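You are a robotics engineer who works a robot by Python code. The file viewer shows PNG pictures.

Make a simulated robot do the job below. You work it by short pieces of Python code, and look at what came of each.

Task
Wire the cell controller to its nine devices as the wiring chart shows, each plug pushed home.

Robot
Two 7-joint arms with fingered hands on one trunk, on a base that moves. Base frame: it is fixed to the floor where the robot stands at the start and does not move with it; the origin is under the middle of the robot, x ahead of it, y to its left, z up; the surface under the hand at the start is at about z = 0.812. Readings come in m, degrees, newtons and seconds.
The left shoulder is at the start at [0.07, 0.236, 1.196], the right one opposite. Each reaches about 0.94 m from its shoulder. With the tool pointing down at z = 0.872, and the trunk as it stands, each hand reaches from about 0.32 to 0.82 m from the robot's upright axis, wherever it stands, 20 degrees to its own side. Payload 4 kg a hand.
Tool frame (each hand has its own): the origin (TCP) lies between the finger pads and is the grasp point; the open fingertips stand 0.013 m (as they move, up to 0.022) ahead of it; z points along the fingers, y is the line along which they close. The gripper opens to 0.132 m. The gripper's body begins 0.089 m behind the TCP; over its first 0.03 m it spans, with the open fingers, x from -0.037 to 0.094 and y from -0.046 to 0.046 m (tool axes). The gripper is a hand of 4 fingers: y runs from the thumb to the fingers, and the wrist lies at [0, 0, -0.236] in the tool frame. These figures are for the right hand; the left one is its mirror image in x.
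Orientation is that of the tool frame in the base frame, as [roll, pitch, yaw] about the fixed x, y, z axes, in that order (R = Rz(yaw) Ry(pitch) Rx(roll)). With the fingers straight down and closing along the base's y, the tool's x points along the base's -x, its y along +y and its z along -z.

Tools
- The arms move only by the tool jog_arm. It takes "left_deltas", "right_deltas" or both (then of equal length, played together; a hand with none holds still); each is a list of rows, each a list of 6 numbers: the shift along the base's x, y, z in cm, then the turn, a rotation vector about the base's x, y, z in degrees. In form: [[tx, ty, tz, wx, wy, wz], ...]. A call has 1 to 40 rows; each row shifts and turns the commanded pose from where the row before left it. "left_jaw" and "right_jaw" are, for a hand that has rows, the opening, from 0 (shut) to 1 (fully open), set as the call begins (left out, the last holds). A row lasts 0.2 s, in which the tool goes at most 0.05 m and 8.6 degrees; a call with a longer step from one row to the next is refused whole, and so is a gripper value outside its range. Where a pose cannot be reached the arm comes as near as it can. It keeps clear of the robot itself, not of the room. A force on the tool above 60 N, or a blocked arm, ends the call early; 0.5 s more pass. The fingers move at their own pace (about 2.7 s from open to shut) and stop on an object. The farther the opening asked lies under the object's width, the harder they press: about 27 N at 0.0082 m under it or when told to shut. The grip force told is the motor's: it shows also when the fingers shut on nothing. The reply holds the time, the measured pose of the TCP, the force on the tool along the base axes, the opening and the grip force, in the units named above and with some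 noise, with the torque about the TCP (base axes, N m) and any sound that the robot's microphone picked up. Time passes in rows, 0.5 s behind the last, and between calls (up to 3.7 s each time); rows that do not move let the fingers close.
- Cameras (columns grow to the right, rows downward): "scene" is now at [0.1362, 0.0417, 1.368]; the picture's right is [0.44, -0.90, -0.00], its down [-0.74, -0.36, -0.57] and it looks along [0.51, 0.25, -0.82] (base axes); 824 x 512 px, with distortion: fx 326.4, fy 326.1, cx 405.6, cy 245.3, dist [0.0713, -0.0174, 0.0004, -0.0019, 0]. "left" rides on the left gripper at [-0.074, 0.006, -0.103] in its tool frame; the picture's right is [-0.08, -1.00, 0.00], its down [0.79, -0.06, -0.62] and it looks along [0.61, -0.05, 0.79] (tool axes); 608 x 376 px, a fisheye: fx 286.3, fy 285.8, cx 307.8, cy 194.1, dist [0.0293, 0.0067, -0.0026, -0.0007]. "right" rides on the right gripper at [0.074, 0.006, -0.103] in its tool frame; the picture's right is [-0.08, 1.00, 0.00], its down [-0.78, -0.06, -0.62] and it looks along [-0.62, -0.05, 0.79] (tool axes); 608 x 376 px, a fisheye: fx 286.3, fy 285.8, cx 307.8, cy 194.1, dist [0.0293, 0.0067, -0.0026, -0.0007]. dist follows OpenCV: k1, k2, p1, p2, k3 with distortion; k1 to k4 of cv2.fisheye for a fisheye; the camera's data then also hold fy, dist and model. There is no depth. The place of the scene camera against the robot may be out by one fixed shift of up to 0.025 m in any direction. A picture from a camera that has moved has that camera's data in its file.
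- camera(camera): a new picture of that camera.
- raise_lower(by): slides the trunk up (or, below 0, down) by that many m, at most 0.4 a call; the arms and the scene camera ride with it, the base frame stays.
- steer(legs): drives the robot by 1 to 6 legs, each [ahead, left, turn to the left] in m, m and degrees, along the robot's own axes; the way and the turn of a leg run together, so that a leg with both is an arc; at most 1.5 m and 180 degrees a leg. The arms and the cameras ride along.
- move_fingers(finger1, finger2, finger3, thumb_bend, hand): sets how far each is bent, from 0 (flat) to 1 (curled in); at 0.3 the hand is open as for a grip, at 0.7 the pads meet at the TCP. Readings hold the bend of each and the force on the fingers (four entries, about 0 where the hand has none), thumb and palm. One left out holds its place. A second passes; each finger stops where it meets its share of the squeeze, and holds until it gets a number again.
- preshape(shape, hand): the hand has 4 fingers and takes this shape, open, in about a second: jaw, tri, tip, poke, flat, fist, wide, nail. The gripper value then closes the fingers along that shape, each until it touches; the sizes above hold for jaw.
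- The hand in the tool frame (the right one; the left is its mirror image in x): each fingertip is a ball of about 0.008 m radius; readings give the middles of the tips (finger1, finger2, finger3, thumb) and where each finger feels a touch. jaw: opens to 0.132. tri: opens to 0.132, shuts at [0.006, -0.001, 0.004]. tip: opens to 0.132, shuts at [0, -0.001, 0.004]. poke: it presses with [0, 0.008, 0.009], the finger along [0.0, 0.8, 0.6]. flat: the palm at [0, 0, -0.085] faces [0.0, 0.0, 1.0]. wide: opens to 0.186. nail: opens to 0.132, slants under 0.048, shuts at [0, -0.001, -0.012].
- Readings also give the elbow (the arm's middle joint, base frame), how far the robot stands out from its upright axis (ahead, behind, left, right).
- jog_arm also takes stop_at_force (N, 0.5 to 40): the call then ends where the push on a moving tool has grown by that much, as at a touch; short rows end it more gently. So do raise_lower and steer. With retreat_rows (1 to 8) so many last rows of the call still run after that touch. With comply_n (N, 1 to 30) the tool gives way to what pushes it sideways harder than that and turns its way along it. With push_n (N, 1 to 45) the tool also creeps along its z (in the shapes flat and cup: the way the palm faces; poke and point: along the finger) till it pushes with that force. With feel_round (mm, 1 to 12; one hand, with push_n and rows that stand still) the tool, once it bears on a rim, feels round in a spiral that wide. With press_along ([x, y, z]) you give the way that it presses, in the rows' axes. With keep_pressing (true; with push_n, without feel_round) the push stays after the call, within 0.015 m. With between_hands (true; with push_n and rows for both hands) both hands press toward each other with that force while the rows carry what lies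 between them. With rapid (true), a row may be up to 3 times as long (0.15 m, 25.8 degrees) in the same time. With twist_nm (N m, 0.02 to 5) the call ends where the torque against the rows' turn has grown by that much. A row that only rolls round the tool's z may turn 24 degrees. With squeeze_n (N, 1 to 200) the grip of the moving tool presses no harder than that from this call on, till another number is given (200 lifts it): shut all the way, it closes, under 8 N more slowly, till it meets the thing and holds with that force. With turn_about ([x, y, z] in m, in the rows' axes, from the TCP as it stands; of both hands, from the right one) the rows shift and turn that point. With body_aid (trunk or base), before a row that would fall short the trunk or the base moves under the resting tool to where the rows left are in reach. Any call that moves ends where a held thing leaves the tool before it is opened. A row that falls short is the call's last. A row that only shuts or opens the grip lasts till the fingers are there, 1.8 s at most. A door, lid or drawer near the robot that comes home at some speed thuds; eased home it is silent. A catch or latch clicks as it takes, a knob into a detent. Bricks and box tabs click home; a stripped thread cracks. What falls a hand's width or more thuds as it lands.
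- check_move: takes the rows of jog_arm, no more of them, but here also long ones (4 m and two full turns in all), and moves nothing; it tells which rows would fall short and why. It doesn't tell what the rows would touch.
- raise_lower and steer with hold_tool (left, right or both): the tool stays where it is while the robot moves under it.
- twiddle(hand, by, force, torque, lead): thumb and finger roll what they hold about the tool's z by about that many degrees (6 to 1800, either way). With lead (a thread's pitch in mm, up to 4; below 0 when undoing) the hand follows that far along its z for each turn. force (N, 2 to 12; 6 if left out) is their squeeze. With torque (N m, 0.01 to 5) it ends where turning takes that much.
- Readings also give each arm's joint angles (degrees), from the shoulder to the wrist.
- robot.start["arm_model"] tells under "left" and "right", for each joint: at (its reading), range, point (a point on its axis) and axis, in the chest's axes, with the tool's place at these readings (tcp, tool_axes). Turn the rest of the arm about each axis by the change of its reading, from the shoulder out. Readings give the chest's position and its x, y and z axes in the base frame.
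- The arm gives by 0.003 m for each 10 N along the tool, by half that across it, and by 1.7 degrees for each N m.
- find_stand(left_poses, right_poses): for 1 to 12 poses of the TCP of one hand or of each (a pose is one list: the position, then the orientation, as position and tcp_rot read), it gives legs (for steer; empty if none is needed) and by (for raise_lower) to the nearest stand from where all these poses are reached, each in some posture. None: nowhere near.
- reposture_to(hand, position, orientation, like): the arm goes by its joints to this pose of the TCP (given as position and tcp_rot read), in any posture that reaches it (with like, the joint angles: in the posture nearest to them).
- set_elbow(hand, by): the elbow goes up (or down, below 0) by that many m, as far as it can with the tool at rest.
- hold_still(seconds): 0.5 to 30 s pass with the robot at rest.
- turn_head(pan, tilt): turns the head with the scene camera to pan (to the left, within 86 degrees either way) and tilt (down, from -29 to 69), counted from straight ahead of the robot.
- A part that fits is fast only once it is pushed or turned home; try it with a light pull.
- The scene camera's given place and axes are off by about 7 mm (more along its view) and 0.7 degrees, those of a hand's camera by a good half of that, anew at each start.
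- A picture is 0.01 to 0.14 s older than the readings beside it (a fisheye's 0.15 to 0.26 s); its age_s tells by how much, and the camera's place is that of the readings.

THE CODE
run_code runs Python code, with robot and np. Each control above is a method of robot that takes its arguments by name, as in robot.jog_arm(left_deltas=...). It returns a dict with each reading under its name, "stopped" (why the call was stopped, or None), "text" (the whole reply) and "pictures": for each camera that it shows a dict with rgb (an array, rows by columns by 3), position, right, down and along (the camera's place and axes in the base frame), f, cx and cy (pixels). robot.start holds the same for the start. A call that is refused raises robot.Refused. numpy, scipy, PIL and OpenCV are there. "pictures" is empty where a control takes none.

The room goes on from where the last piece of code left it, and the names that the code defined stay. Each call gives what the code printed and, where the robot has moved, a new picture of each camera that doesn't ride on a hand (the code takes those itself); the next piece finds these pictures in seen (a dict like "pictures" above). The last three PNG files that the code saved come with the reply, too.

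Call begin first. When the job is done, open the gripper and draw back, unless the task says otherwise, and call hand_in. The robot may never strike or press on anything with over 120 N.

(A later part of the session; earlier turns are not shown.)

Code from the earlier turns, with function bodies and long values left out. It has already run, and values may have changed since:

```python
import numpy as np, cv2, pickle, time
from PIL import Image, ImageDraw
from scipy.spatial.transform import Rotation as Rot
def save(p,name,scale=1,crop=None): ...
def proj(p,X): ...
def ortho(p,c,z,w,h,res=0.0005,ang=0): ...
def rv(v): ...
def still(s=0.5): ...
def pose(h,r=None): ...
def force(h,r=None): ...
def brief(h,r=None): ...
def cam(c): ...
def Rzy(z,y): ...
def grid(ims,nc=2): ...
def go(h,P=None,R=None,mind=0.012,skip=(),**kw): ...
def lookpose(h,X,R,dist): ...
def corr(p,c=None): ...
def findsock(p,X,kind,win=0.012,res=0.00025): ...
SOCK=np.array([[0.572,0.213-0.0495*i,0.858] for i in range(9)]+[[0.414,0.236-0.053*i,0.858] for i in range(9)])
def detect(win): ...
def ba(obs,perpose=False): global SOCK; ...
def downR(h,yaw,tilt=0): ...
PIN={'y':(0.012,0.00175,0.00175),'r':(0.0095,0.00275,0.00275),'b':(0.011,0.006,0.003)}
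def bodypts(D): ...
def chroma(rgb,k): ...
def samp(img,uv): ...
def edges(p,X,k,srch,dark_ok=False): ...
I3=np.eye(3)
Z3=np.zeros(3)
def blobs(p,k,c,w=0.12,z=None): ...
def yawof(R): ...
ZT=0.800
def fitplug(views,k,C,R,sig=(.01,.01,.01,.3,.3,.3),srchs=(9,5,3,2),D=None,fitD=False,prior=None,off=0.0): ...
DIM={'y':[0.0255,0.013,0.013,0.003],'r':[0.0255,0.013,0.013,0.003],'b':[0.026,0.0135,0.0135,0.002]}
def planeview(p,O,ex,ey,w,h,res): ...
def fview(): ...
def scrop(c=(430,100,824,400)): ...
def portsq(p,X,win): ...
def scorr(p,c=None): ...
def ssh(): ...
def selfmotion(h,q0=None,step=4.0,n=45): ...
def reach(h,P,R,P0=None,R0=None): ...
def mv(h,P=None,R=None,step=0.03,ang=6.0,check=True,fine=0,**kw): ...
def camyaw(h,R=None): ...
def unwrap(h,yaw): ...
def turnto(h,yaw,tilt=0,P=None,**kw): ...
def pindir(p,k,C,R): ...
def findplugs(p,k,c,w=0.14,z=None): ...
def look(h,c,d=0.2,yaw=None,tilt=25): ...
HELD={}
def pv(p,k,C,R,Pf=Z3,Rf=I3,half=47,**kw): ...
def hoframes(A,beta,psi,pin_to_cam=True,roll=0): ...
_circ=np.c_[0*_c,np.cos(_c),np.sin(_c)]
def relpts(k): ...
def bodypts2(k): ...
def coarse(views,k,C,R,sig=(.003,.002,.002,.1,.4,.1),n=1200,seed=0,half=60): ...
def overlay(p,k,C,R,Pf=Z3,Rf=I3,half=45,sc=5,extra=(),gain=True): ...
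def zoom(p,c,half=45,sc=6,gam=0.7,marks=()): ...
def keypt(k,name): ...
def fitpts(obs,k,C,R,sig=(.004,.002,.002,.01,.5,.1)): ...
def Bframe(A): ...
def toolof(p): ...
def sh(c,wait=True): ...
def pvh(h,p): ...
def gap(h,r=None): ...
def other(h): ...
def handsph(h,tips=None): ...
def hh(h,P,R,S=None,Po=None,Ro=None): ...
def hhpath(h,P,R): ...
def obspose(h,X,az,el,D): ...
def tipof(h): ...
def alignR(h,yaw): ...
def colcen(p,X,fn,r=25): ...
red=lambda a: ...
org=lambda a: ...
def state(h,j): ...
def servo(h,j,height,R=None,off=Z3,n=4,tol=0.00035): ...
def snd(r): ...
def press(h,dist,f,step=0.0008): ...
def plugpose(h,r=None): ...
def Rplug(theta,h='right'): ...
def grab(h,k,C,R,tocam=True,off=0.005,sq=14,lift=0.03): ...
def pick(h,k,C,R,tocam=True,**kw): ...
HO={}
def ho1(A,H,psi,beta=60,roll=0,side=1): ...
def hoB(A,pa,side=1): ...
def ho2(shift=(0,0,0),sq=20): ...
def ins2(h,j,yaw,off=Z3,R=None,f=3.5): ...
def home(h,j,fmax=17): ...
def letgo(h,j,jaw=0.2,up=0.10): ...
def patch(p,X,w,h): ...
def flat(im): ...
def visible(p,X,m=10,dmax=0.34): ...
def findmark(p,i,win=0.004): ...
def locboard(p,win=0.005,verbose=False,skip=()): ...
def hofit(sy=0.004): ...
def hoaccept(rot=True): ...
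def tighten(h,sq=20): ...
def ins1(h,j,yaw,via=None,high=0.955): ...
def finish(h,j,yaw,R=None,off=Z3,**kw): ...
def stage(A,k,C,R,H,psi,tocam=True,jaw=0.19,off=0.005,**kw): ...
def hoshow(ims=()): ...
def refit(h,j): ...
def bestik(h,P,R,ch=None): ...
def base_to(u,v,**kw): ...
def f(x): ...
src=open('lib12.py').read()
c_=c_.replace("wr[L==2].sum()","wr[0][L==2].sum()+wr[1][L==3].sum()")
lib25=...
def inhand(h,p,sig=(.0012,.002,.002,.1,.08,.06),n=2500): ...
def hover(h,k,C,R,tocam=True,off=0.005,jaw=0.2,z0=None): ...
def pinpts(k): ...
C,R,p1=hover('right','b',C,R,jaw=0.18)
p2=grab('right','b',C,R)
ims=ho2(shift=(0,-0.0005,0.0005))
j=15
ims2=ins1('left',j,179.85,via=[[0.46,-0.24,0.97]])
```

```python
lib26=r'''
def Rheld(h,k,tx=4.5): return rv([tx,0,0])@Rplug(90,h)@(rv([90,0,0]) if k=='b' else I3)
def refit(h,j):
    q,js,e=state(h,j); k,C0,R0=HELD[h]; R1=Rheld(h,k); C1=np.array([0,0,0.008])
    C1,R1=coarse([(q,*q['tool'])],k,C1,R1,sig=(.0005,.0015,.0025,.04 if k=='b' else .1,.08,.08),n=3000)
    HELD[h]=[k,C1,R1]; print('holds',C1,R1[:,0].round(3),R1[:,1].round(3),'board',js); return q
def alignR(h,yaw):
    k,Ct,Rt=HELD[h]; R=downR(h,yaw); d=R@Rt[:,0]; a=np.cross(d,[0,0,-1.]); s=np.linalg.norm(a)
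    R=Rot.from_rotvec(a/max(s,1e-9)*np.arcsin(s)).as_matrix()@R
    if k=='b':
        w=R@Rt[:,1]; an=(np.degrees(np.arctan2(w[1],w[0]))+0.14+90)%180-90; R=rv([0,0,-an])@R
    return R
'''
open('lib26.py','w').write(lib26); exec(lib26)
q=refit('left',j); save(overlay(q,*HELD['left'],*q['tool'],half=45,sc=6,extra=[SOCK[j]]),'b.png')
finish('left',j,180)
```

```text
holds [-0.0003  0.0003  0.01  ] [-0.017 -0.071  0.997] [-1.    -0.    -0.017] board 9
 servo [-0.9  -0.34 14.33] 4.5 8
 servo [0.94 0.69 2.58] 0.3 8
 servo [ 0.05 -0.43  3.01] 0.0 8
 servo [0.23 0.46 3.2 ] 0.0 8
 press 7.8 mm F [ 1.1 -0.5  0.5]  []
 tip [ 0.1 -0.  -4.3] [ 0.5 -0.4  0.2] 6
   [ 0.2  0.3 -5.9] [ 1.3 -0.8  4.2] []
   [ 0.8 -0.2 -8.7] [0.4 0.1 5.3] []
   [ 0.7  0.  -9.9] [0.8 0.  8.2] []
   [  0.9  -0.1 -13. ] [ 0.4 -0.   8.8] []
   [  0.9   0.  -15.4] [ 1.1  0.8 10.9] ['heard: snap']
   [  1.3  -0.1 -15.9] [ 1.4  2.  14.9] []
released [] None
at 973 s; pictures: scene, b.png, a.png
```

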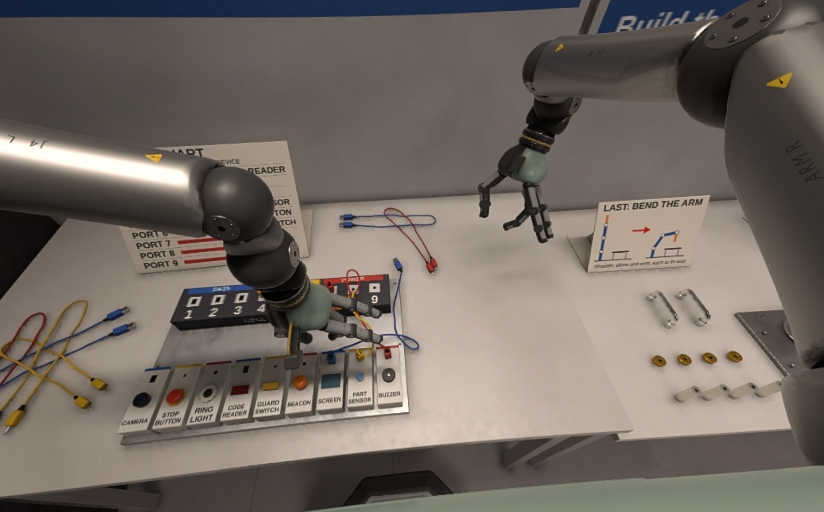

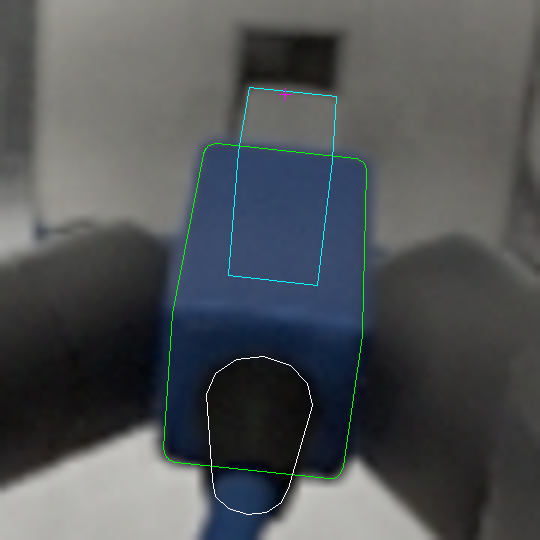

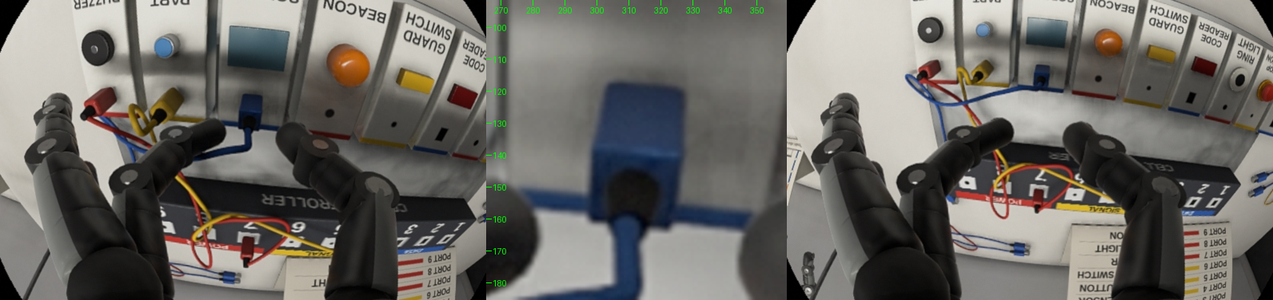

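```python
def look(h,c,d=0.2,yaw=None,tilt=25,jaw=1.0):
    yaw=camyaw(h) if yaw is None else yaw; R=downR(h,yaw,tilt)
    turnto(h,yaw,tilt,lookpose(h,[c[0],c[1],ZT+0.005],R,d),jaw=jaw); return sh(h)
def survey(p,ks,c,w=0.2,view=(0.30,0.22)):
    out={}
    for k in ks:
        out[k]=[]
        for X,yaw,a in blobs(p,k,c,w):
            best=None
            C,R,D,info=fitplug([(p,Z3,I3)],k,X,rv([0,0,yaw]),sig=(.01,.01,.0003,.02,.02,.4)); R,sc=pindir(p,k,C,R)
            C,R=coarse([(p,Z3,I3)],k,C,R,sig=(.003,.003,.0002,.01,.01,.15),n=1000,half=40)
            out[k].append((C,R)); print(k,len(out[k])-1,C,round(yawof(R)),info,sc)
    im,f=ortho(p,c,0.806,*view,0.0005); im=(255*(im/255.)**0.8).astype(np.uint8)
    for k in ks:
        for i,(C,R) in enumerate(out[k]):
            a,b=[(int(view[0]/0.001-(X[1]-c[1])/0.0005),int(view[1]/0.001-(X[0]-c[0])/0.0005)) for X in (C,C+R[:,0]*0.04)]
            cv2.line(im,a,b,(0,255,0),1); cv2.putText(im,k+str(i),b,0,0.45,(0,120,0),1)
    save(im,'a.png'); return out
go('left',[0.45,0.05,1.03],downR('left',100))
base_to(0.06,-0.2)
p=look('right',(0.66,-0.26),0.24,yaw=150,tilt=10); F=survey(p,'b',(0.66,-0.26))
```

```text
base [ 0.061 -0.2    1.33 ] [0.1203, -0.1639, 21.9] None []
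b 0 [ 0.6678 -0.2409  0.8065] 19 [(70, 0.21)] [79. 15.]
at 986 s; pictures: scene, a.png
```

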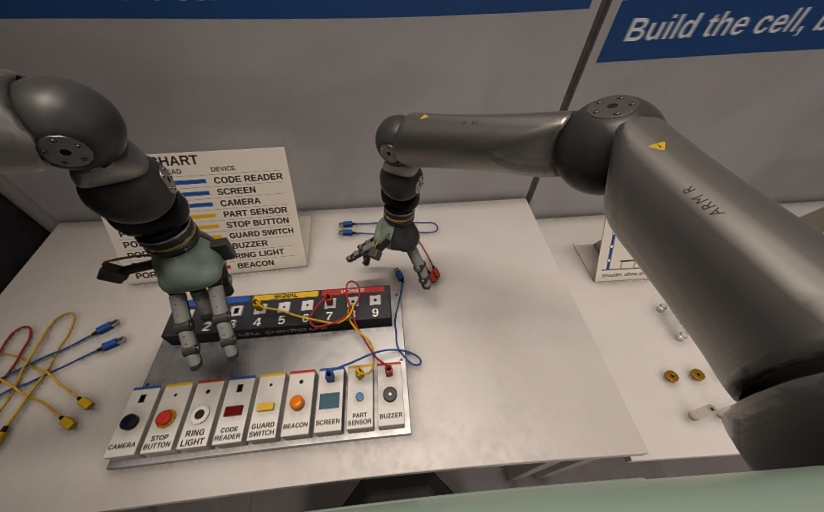

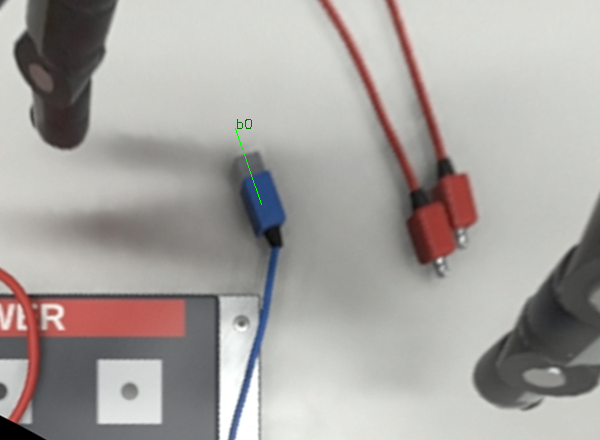

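```python
src=open('lib22.py').read(); g_=src[:src.index('def refit')]
g_=g_.replace("r=jog(h,[[0]*6]*10,jaw=0.02,squeeze_n=sq);","jog(h,[[0]*6],squeeze_n=sq); upd(robot.move_fingers(hand=h,finger1=0,finger3=0,finger2=0.72,thumb_bend=0.72)); r=still(1.5); print(r[h+'_fingertips']);").replace("    upd(robot.move_fingers(hand=h,finger1=0,finger3=0))\n","    if min(r[h+'_finger forces'][1],r[h+'_finger forces'][4])<6: raise RuntimeError('weak grip')\n")
open('lib27.py','w').write(g_); exec(g_)
stage('right','b',*F['b'][0],[0.53,-0.25,1.0],-45,jaw=0.18)
```

```text
hover [ 0.667  -0.2406  0.8065] 19.3 moved [-0.0008  0.0002  0.    ]
touch z 0.8147 xy err [ 0.0006 -0.0007] [0.0, 0.0, 0.0, 0.1, 0.3, 0.0]
[[0.0239, 0.1023, -0.0105], [0.0006, 0.0196, 0.007], [-0.0231, 0.0955, -0.0054], [0.0006, -0.0068, 0.0034]]
grip 0.0266 [0.1, 13.0, 0.2, 0.0, 9.5, 0.1]
in hand [-0.0039  0.0095  0.0063] [1.   0.01 0.02] [ 0.02  0.01 -1.  ] 
A holds [-0.0047  0.0102  0.0061] [1.   0.02 0.05] 
B at [  1.4  -1.7 -23.1]
B sees shift [ 0.1  1.2 -0.6] turn [ 3.4 -1.8  8.1]
at 1024 s; pictures: scene, a.png
```

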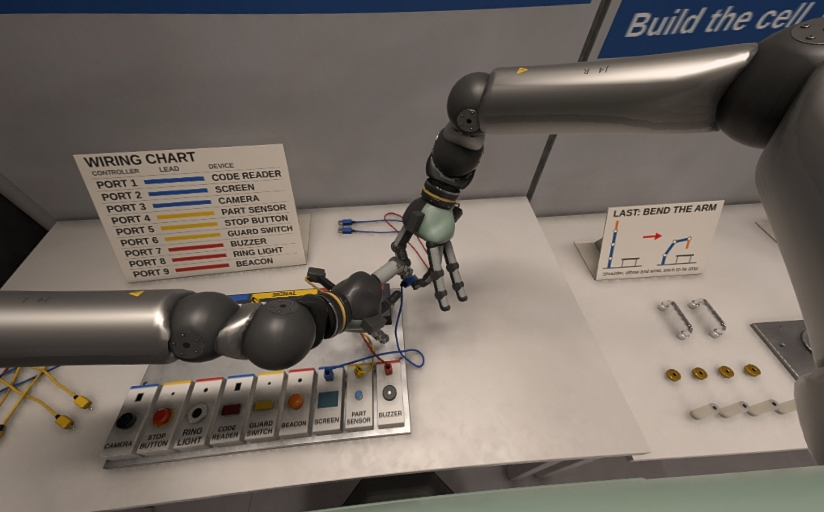

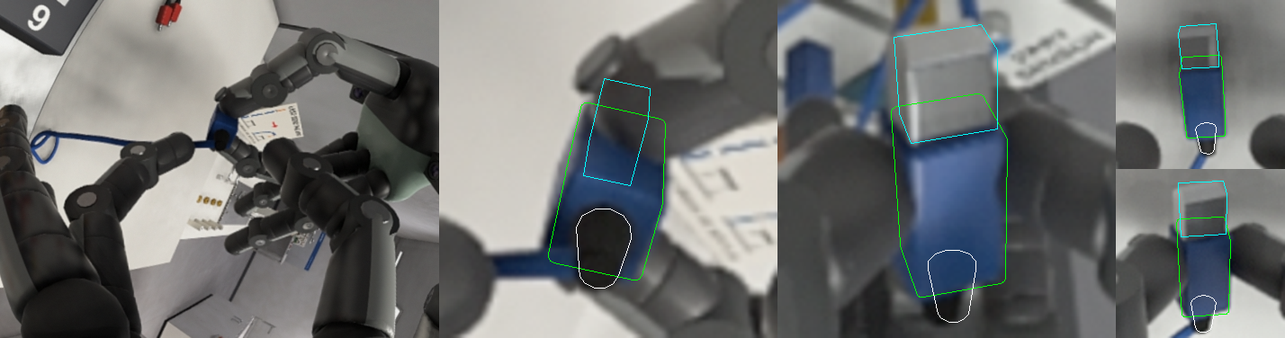

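```python
exec(open('lib22.py').read()[:open('lib22.py').read().index('def refit')])
lib28=r'''
def horealign(sig=(.002,.002,.002,.25,.12,.1)):
    A=HO['A']; B=other(A); k,Ct,Rt=HELD[A]; pb,pa=HO['pb'],HO['pa']; P,R=pa['tool']
    C1,R1=coarse([(pb,P,R),(pa,P,R)],k,Ct,Rt,sig=sig,n=4000); print('A holds',C1,R1[:,0].round(2),R1[:,2].round(2)); HELD[A]=[k,C1,R1]
    C=P+R@C1; Rp=R@R1; d=Rp[:,0]; RB=Rzy(d,Rp[:,2]*np.sign(Rp[:,2]@R[:,2])); PB=C-RB@[0,0,0.0085]
    go(B,PB+RB@[0,0,-0.022],RB,step=0.008,ang=3)
    pb=sh(B); pa=sh(A); P,R=pa['tool']; HO.update(pb=pb,pa=pa,C=P+R@C1,Rp=R@R1,RB=RB,PB=PB); hoshow()
'''
open('lib28.py','w').write(lib28); exec(lib28)
horealign()
```

```text
A holds [-0.0052  0.0102  0.0073] [ 1.   -0.02 -0.02] [-0.01  0.21 -0.98]
B sees shift [-0.3  0.6 -0.4] turn [0.5 2.7 1.4]
at 1026 s; pictures: scene, a.png
```

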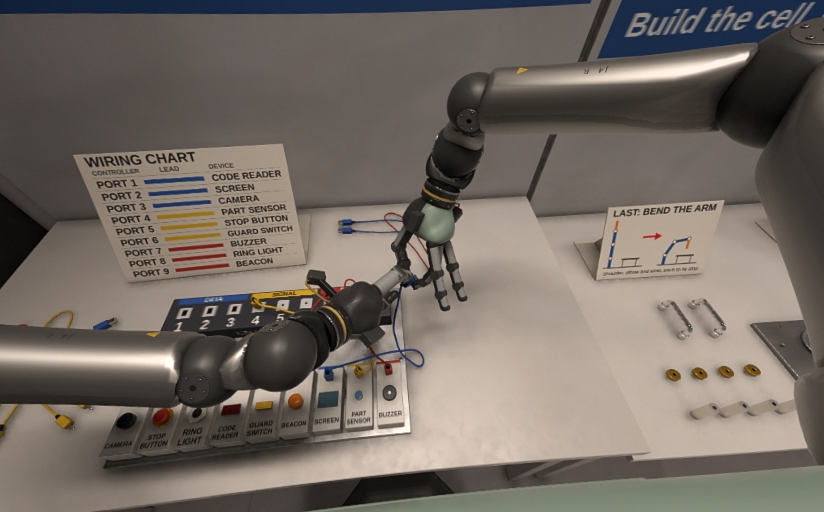

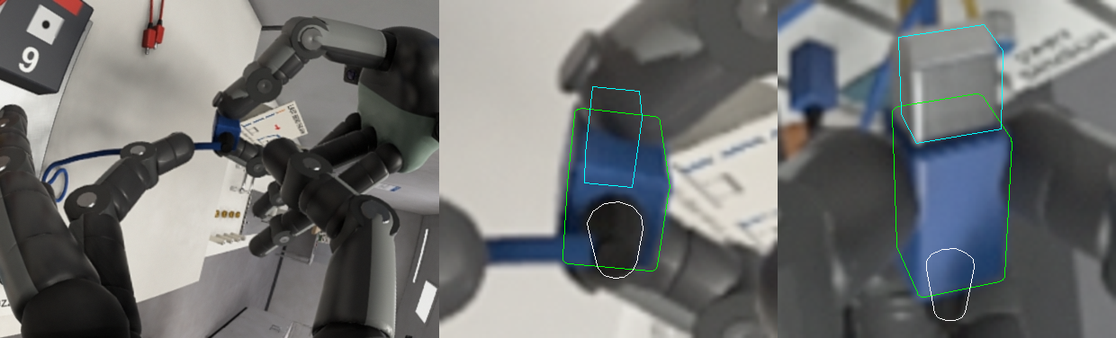

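```python
src=open('lib18.py').read(); h_=src[src.index('def ho2'):].replace('jaw=0.28','jaw=0.36').replace("HELD[B]=[k,np.array([0,0.0,0.0085]),Rplug(90,B)]","HELD[B]=[k,np.array([0,0.0,0.0085]),Rheld(B,k,3)]")
open('lib29.py','w').write(h_); exec(h_)
ims=ho2(shift=(0,0.0005,0))
go('right',[0.60,-0.48,1.05])
go('left',[0.50,-0.17,1.07],downR('left',30),step=0.012,ang=4); s1=cam('scene')
go('left',[0.51,0.0,1.05],downR('left',0),step=0.012,ang=4); s2=cam('scene'); print(force('left'))
save(np.hstack([s1['rgb'][200:420,230:480],s2['rgb'][200:420,230:480]]),'a.png',2.2)
```

```text
B grip 0.0254 [0.0, 18.9, 0.1, 0.0, 18.9, 0.1] [None, [0.0005, 0.0081, 0.0048], None, [-0.0015, -0.0053, 0.0039]] [ 0.2  0.5 -0.1]
B holds [-0.0001  0.0005  0.0089] [ 0.048 -0.029  0.998] [-0.99 -0.11  0.04] 
[-0.7414 -0.7812 -0.2   ]
at 1051 s; pictures: scene, a.png
```

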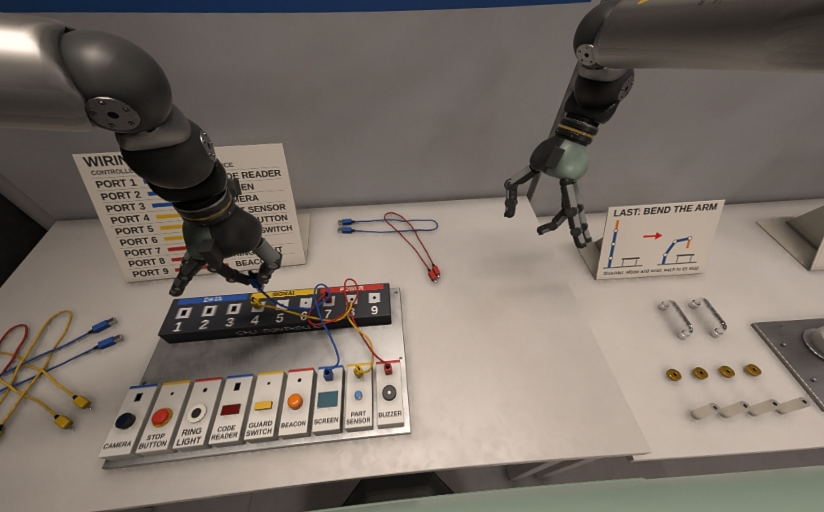

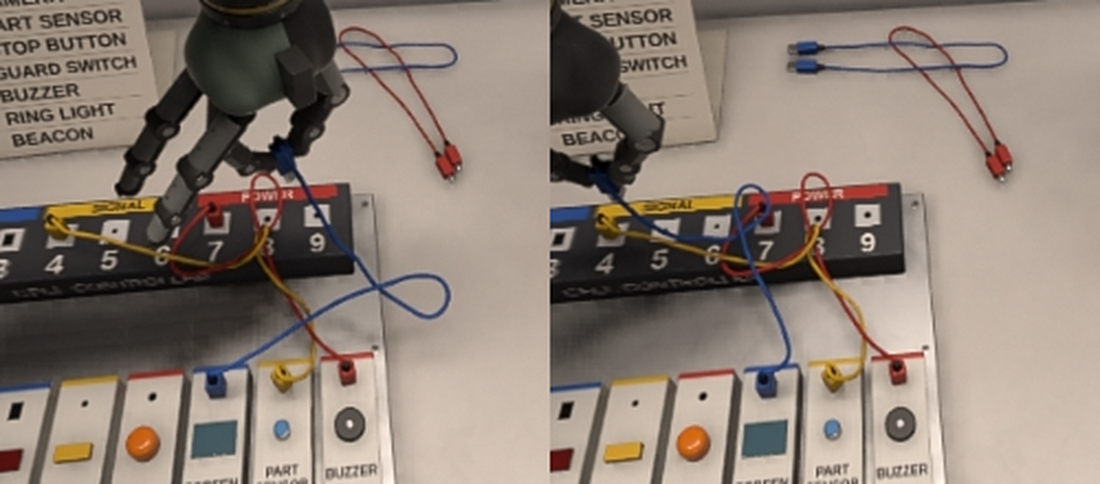

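```python
j=1; ims2=ins1('left',j,0,via=[[0.52,0.12,1.0]]); save(ims2[0],'b.png',0.8); brief('left')
finish('left',j,0)
```

```text
holds [-0.0002  0.0005  0.009 ] [ 0.042 -0.064  0.997] [-0.999 -0.009  0.041] board 12
F [ 0.3 -0.7 -0.4]
L t 1060.7 p [0.574  0.1702 0.9033] z [ 0. -0. -1.] y [-0.  1. -0.] F [ 0.3 -0.7 -0.4] w 0.1026 g 19.7 q [103, 53, -128, 96, -61, 5, -138] stop: None
 servo [ 0.3  -1.49 13.03] 4.5 12
 servo [-0.03 -0.38  3.61] 0.5 10
 servo [ 0.02 -0.69  2.44] 0.0 10
 servo [-0.49  0.08  3.73] 0.0 10
 press 6.4 mm F [-0.3 -0.7  0.5] stopped in row 10 (left hand): the force on the tool changed []
 tip [ 0.1  0.4 -3. ] [-0.5 -0.6  1. ] 11
  probe [ 0.5  0.4 -3.4] [-0.1 -1.1  3.6]
  probe [ 0.6  0.1 -3.5] [-0.  -0.8  5.9]
   [ 0.8  0.1 -6.8] [-0.3 -0.5  5.6] []
   [ 0.8 -0.1 -8.3] [-0.5 -0.6  8.8] []
   [ 0.9 -0.  -9.4] [-1.2 -1.1 11.8] []
   [  0.7   0.  -11.3] [-1.5 -0.9 14.3] []
   [ -0.2  -0.4 -14.5] [-1.5 -0.3 14.5] ['heard: snap']
released [] None
at 1086 s; pictures: scene, b.png, a.png
```

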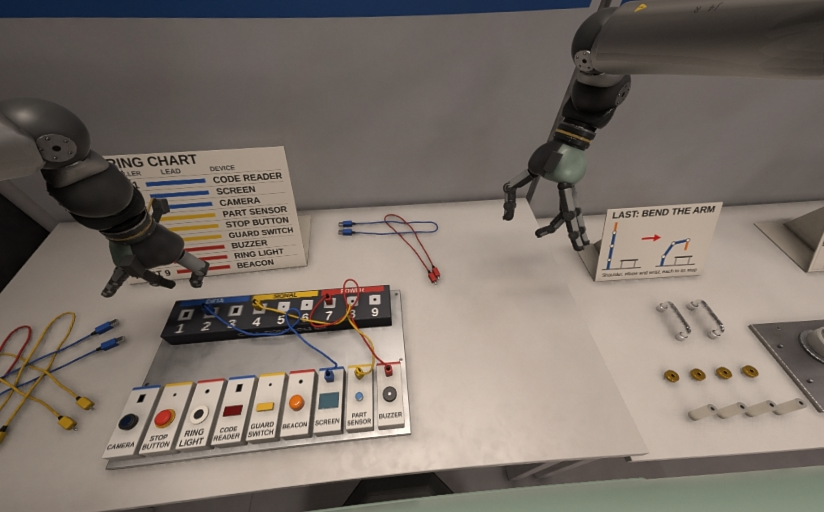

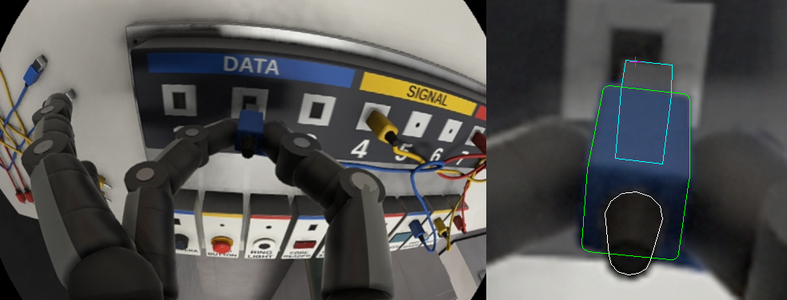

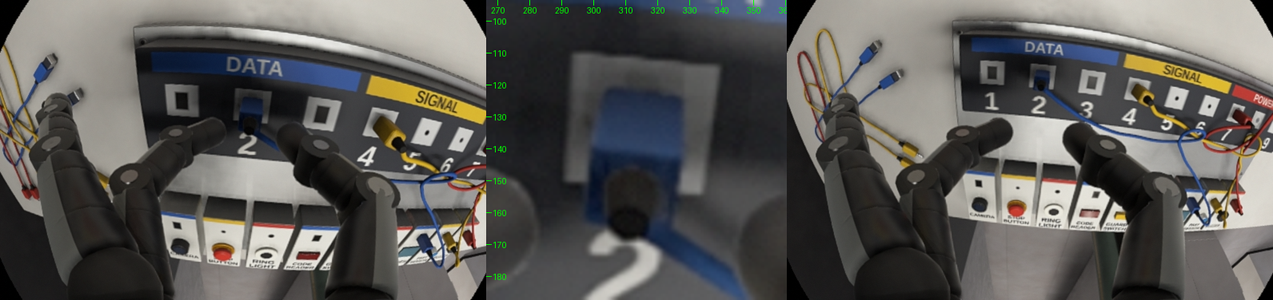

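```python
go('left',[0.42,0.10,1.10],downR('left',60))
turnto('right',-90,0,[0.56,-0.44,1.05],jaw=1.0)
base_to(0.19,0.08)
brief('right'); brief('left')
p=look('right',(0.84,-0.14),0.23,yaw=-100,tilt=0); brief('right'); F=survey(p,'b',(0.84,-0.13),view=(0.36,0.22))
```

```text
base [0.191 0.079 1.317] [0.1449, 0.1424, 21.8] None []
R t 1094.7 p [ 0.6942 -0.1598  1.0492] z [ 0. -0. -1.] y [-1.   -0.01  0.  ] F [-1.  -0.   0.9] w 0.1319 g 0.2 q [118, 42, -120, 110, -73, 15, -26] stop: None
L t 1094.7 p [0.5529 0.3809 1.0999] z [-0.  0. -1.] y [-0.87  0.5   0.  ] F [ 0.1 -0.2 -0.2] w 0.0279 g 0.1 q [139, 63, -126, 138, -81, 20, -50] stop: None
R t 1097.4 p [ 0.8232 -0.2066  0.8837] z [-0.01  0.   -1.  ] y [-0.98  0.18  0.01] F [-0.1  0.1  0.1] w 0.1319 g 0.1 q [92, 29, -123, 65, -61, 15, -40] stop: None
b 0 [ 0.865  -0.0997  0.8064] 88 [(59, 0.18)] [110.  32.]
b 1 [ 0.8314 -0.0998  0.8065] 83 [(63, 0.16)] [126.  35.]
at 1097 s; pictures: scene, a.png
```

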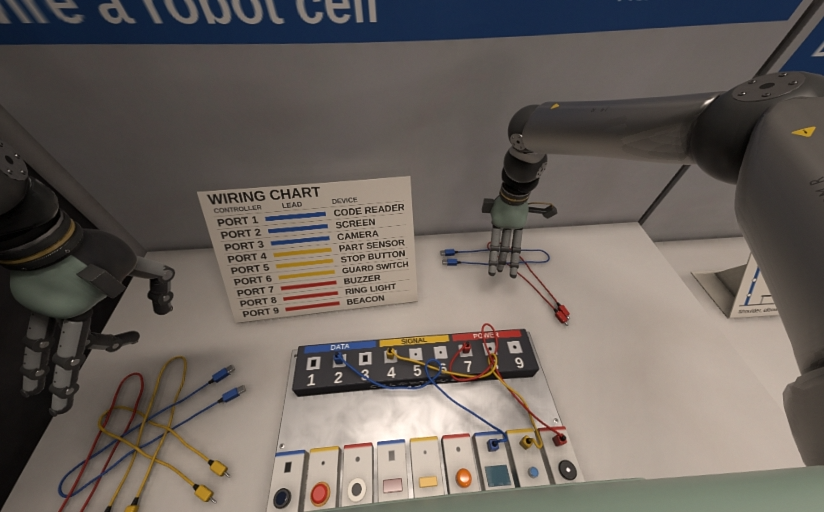

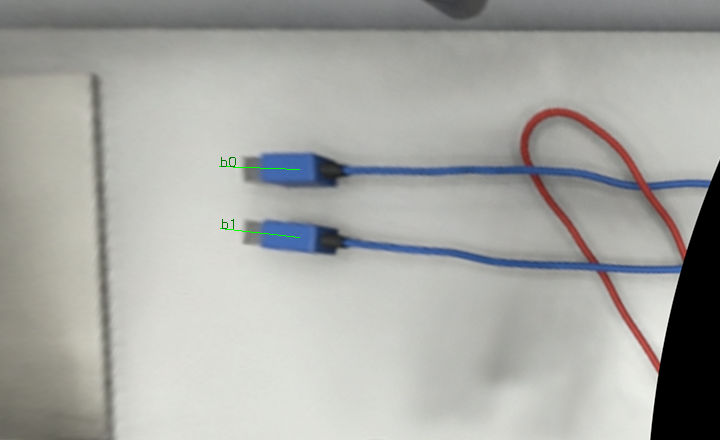

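```python
C,R=F['b'][1]; C,R,p1=hover('right','b',C,R,tocam=False,jaw=0.16)
p2=grab('right','b',C+[-0.001,0,0],R,tocam=False)
ims=[overlay(p1,'b',C,R,half=47,sc=3),overlay(p2,*HELD['right'],*p2['tool'],half=47,sc=3)]
def scrop(X,half=141):
    s=cam('scene'); u,v=proj(s,np.array(X,float))[0]; return np.array(Image.fromarray(s['rgb']).crop((int(u)-half,int(v)-half,int(u)+half,int(v)+half)))
go('right',[0.80,-0.18,0.93],downR('right',-100,-10),step=0.012); go('right',[0.74,-0.33,1.05],downR('right',-120,-30),step=0.012,ang=4); brief('right')
ims.append(scrop([0.8,-0.3,0.9]))
save(np.hstack(ims),'a.png')
```

```text
hover [ 0.829  -0.1019  0.8065] 84.4 moved [-0.0024 -0.0021 -0.    ]
touch z 0.8154 xy err [ 0.0014 -0.0017] [0.0, 0.0, 0.0, 0.0, 0.3, 0.0]
grip 0.0267 [0.1, 12.4, 0.0, 0.1, 12.5, 0.1]
in hand [0.0049 0.0008 0.0066] [-1.    0.03 -0.04] [ 0.04  0.01 -1.  ] 
R t 1120.2 p [ 0.7401 -0.3323  1.051 ] z [ 0.25  0.43 -0.87] y [-0.87  0.5   0.  ] F [0.6 0.2 0. ] w 0.0957 g 12.8 q [106, 76, -107, 93, -65, 23, -38] stop: None
at 1120 s; pictures: scene, a.png
```

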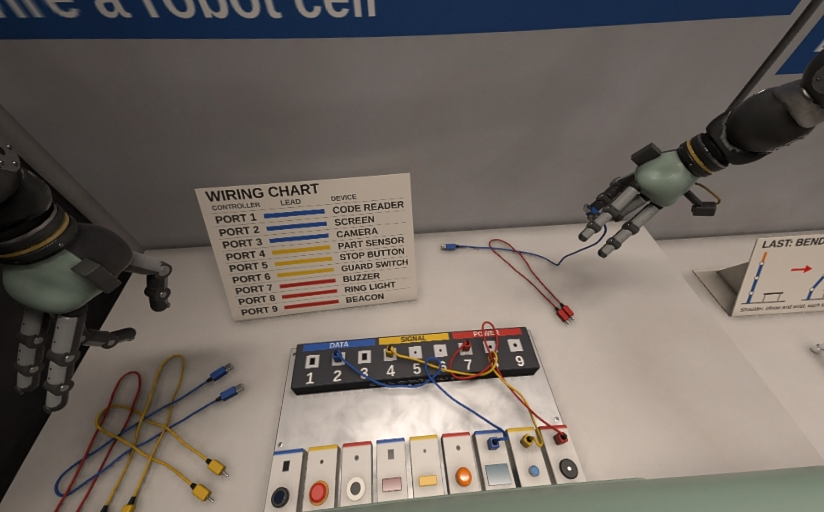

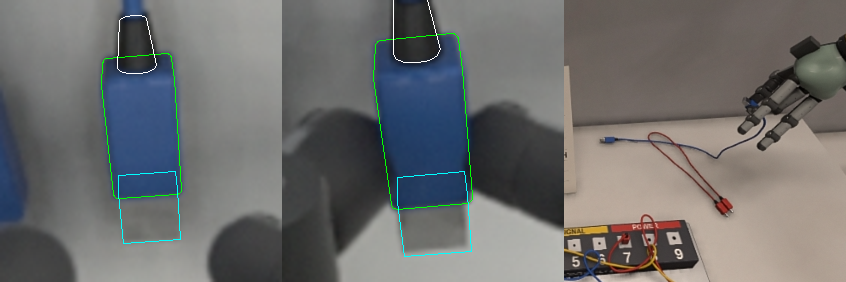

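```python
ims=[]
go('right',[0.76,-0.25,1.15],downR('right',-125,-35),step=0.012,ang=4)
base_to(0.15,-0.18); brief('right'); ims.append(scrop([0.8,-0.35,0.9],160))
go('right',[0.72,-0.50,1.27],downR('right',-130,-50),step=0.010,ang=4); brief('right'); ims.append(scrop([0.8,-0.35,0.9],160))
save(np.hstack(ims),'a.png',1.6)
```

```text
base [ 0.148 -0.188  1.314] [0.2002, -0.116, 21.8] None []
R t 1125.7 p [ 0.7172 -0.5132  1.1498] z [ 0.34  0.47 -0.81] y [-0.82  0.58  0.  ] F [-0.   0.5 -1. ] w 0.0957 g 12.9 q [114, 73, -102, 103, -65, 22, -17] stop: None
R t 1129.3 p [ 0.7213 -0.4953  1.2703] z [ 0.49  0.59 -0.65] y [-0.77  0.64  0.  ] F [ 0.4 -1.  -0.8] w 0.0957 g 12.6 q [118, 79, -92, 106, -63, 27, -8] stop: None
at 1129 s; pictures: scene, a.png
```

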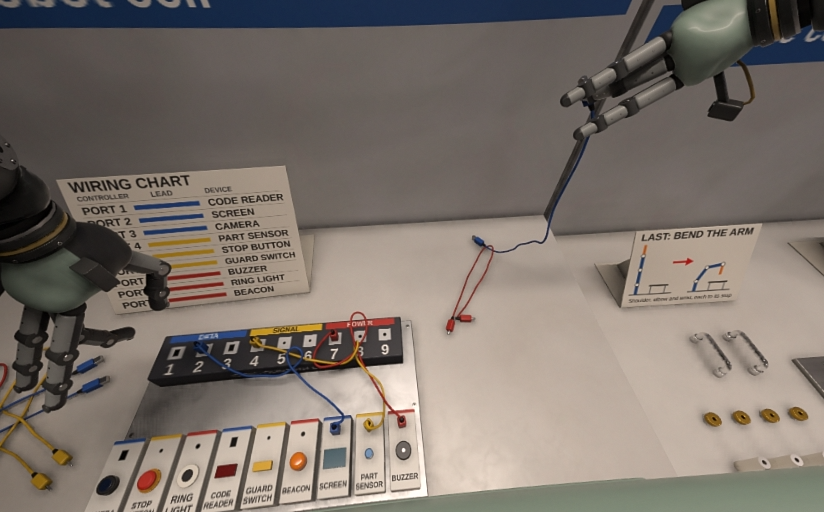

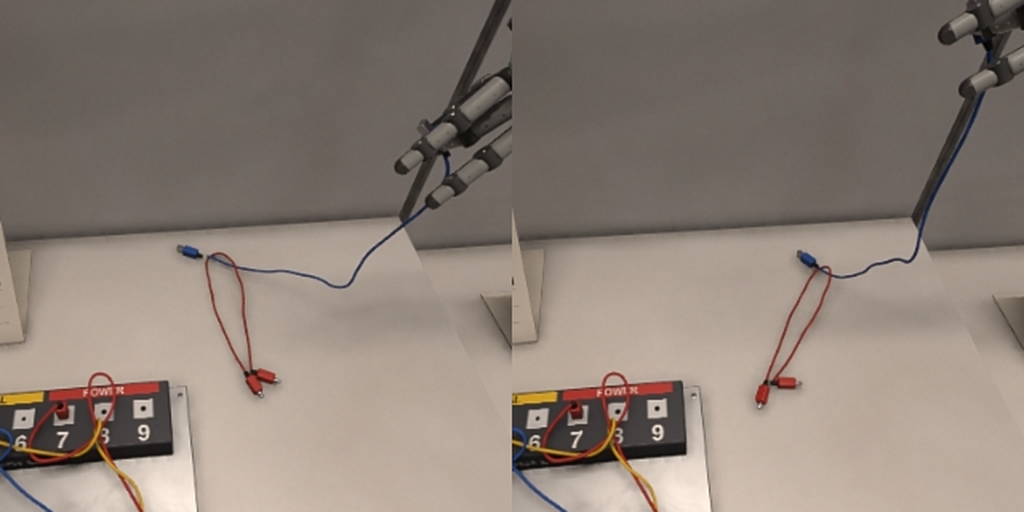

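```python
ims=[]
for z in (1.35,1.43):
    go('right',[0.74,-0.47,z],downR('right',-130,-60),step=0.008,ang=4); brief('right'); still(1); ims.append(scrop([0.8,-0.42,0.92],110))
save(np.hstack(ims),'a.png',2.2)
```

```text
R t 1134.8 p [ 0.7389 -0.4715  1.3501] z [ 0.56  0.66 -0.5 ] y [-0.76  0.65 -0.  ] F [-0.4  0.1  0.8] w 0.0957 g 11.7 q [119, 78, -89, 105, -55, 28, -1] stop: None
R t 1138.9 p [ 0.7403 -0.4682  1.4304] z [ 0.55  0.67 -0.5 ] y [-0.77  0.64  0.  ] F [0.6 0.3 0.3] w 0.0957 g 12.1 q [126, 70, -84, 95, -65, 33, -1] stop: None
at 1140 s; pictures: scene, a.png
```

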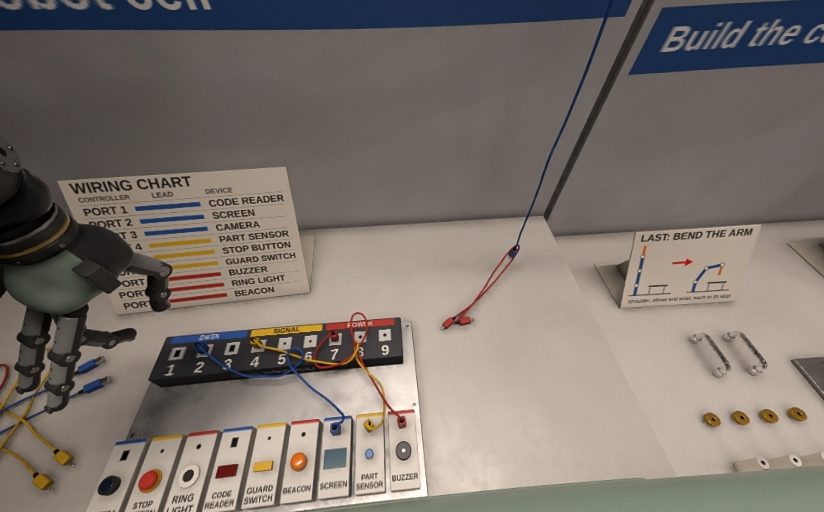

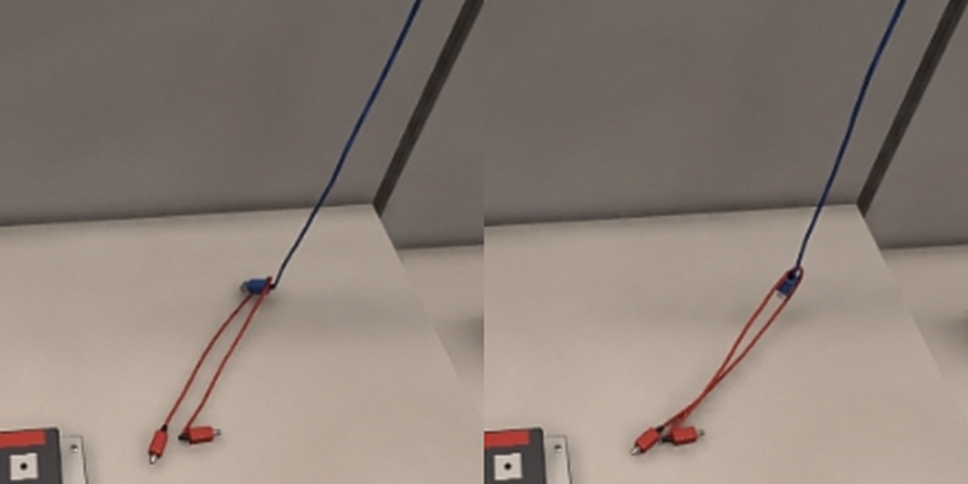

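```python
ims=[]
go('right',[0.68,-0.42,1.44],step=0.015); still(1.5); ims.append(scrop([0.75,-0.42,0.88],90))
go('right',[0.64,-0.40,1.47],step=0.015); still(1.5); ims.append(scrop([0.75,-0.42,0.88],90))
save(np.hstack(ims),'a.png',2.7)
```

```text
at 1147 s; pictures: scene, a.png
```

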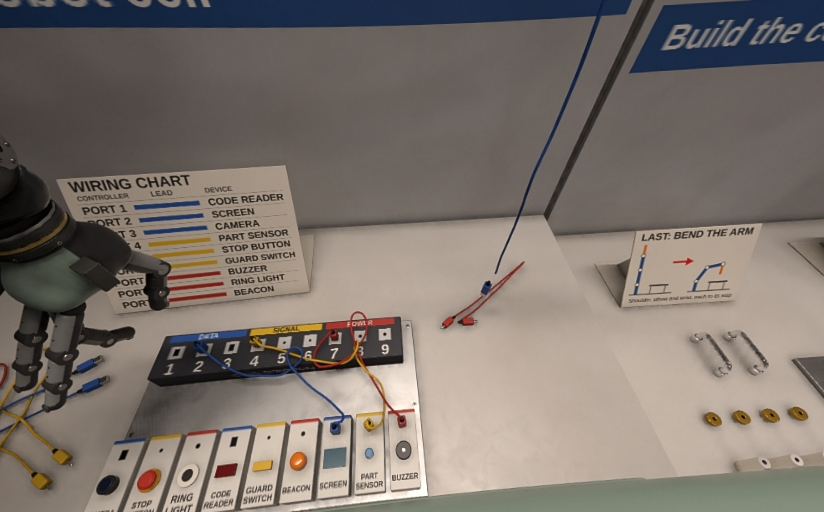

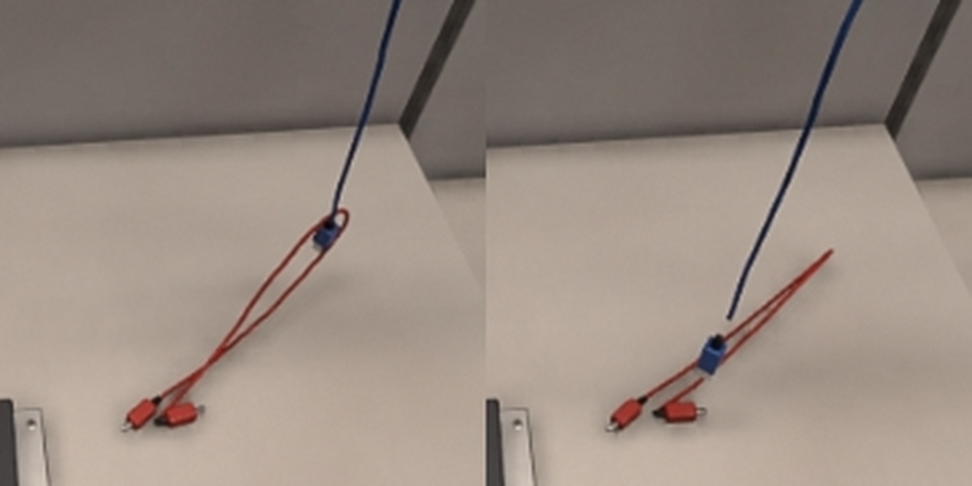

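```python
r=still(3); print(snd(r),force('right'))
a=cv2.resize(scrop([0.68,-0.41,0.88],60),(480,480),interpolation=cv2.INTER_CUBIC); p=sh('right')
save(grid([a,p['rgb']]),'a.png')
```

```text
[] [ 0.0282 -0.1726 -0.3   ]
at 1155 s; pictures: scene, a.png
```

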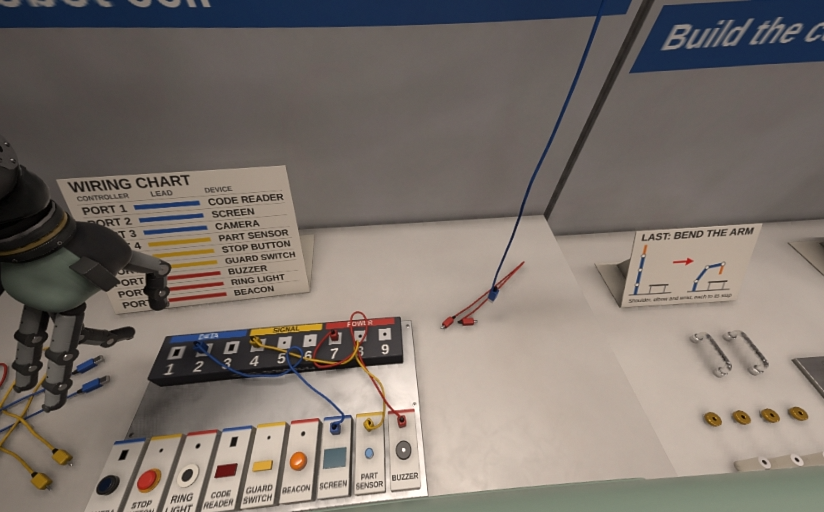

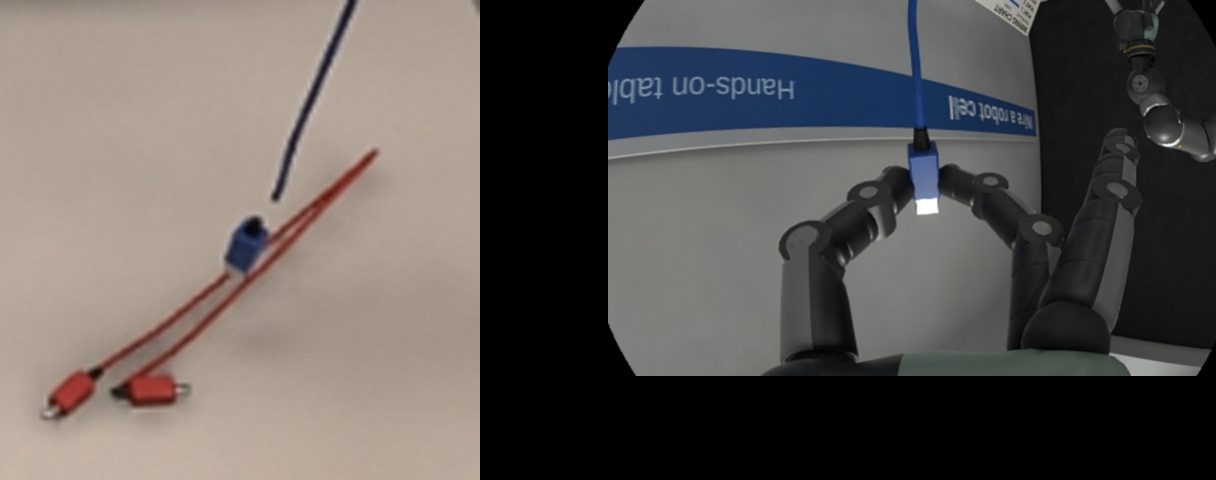

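```python
base_to(0.04,-0.2); brief('right'); still(3)
ims=[]
for P,yaw,t in [([0.50,-0.40,1.38],-130,-55),([0.50,-0.42,1.28],-130,-45),([0.55,-0.52,1.12],-140,-30),([0.58,-0.45,0.99],-170,-10)]:
    go('right',P,downR('right',yaw,t),step=0.010,ang=4); brief('right'); still(0.5); ims.append(scrop([0.52,-0.42,0.85],120))
save(np.hstack(ims),'a.png',1.3)
d,RA,RB=hoframes('right',60,-45,False); A=handsph('right'); Bs=handsph('left',[[-0.023,0.103,-0.012],[0,0.026,0.005],[0.023,0.103,-0.012],[0,-0.026,0.004]])
X=A[-11:,:3]@RA.T; Y=Bs[:,:3]@RB.T+RA@[0.005,0,0.006]-0.0085*d
print((np.linalg.norm(X[:,None]-Y[None],axis=2)-A[-11:,3:4]-Bs[:,3]).min())
```

```text
base [ 0.04  -0.201  1.314] [0.108, -0.1715, 22.0] None []
R t 1160.6 p [ 0.531  -0.4173  1.4697] z [ 0.56  0.66 -0.5 ] y [-0.77  0.64 -0.  ] F [-0.4  0.5  0.5] w 0.0957 g 12.6 q [135, 72, -79, 113, -67, 32, 19] stop: None
R t 1166.4 p [ 0.4987 -0.4024  1.3805] z [ 0.52  0.63 -0.57] y [-0.77  0.64  0.  ] F [ 0.2 -0.8 -0.3] w 0.0957 g 12.6 q [129, 80, -78, 128, -64, 28, 24] stop: None
R t 1170.2 p [ 0.501  -0.4178  1.2791] z [ 0.46  0.54 -0.71] y [-0.77  0.64 -0.  ] F [-0.6  0.2 -0.6] w 0.0957 g 13.0 q [121, 81, -82, 133, -68, 23, 18] stop: None
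R t 1175.7 p [ 0.5503 -0.5192  1.1192] z [ 0.38  0.32 -0.87] y [-0.64  0.77 -0.  ] F [-0.  -0.3  0.4] w 0.0957 g 12.6 q [111, 81, -97, 122, -69, 8, 5] stop: None
R t 1180.9 p [ 0.581  -0.4509  0.99  ] z [ 0.18  0.03 -0.98] y [-0.17  0.99 -0.  ] F [0.1 0.4 0.3] w 0.0957 g 12.5 q [99, 50, -105, 109, -74, -5, 48] stop: None
0.029364433265060337
at 1182 s; pictures: scene, a.png
```

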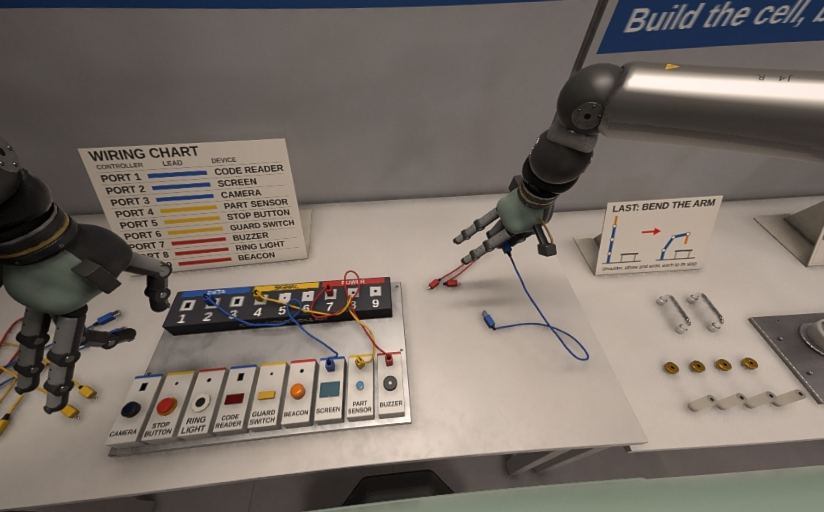

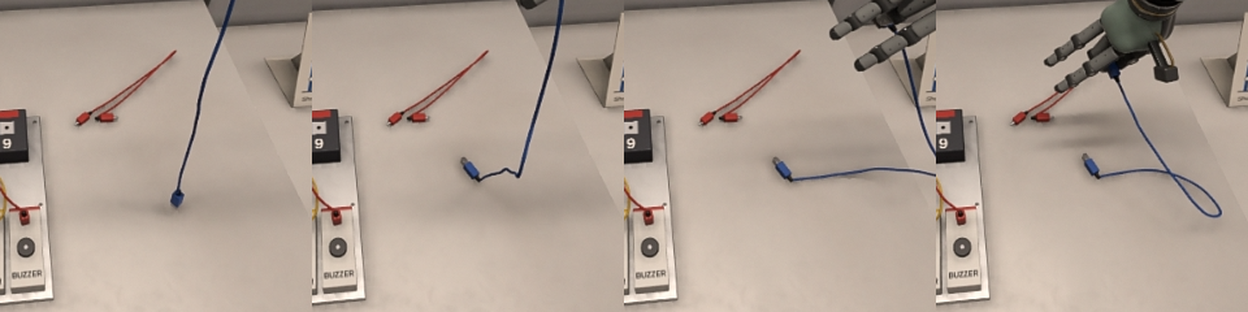

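```python
go('left',[0.45,0.05,1.05],downR('left',70))
ho1('right',[0.54,-0.29,0.98],-45); hoshow()
```

```text
A holds [0.0044 0.0008 0.0066] [-0.99  0.03 -0.1 ] 
B at [ -0.3   0.4 -22.5]
B sees shift [ 0.6 -0.6  0.5] turn [-2.4 -0.1 -3.8]
at 1199 s; pictures: scene, a.png
```

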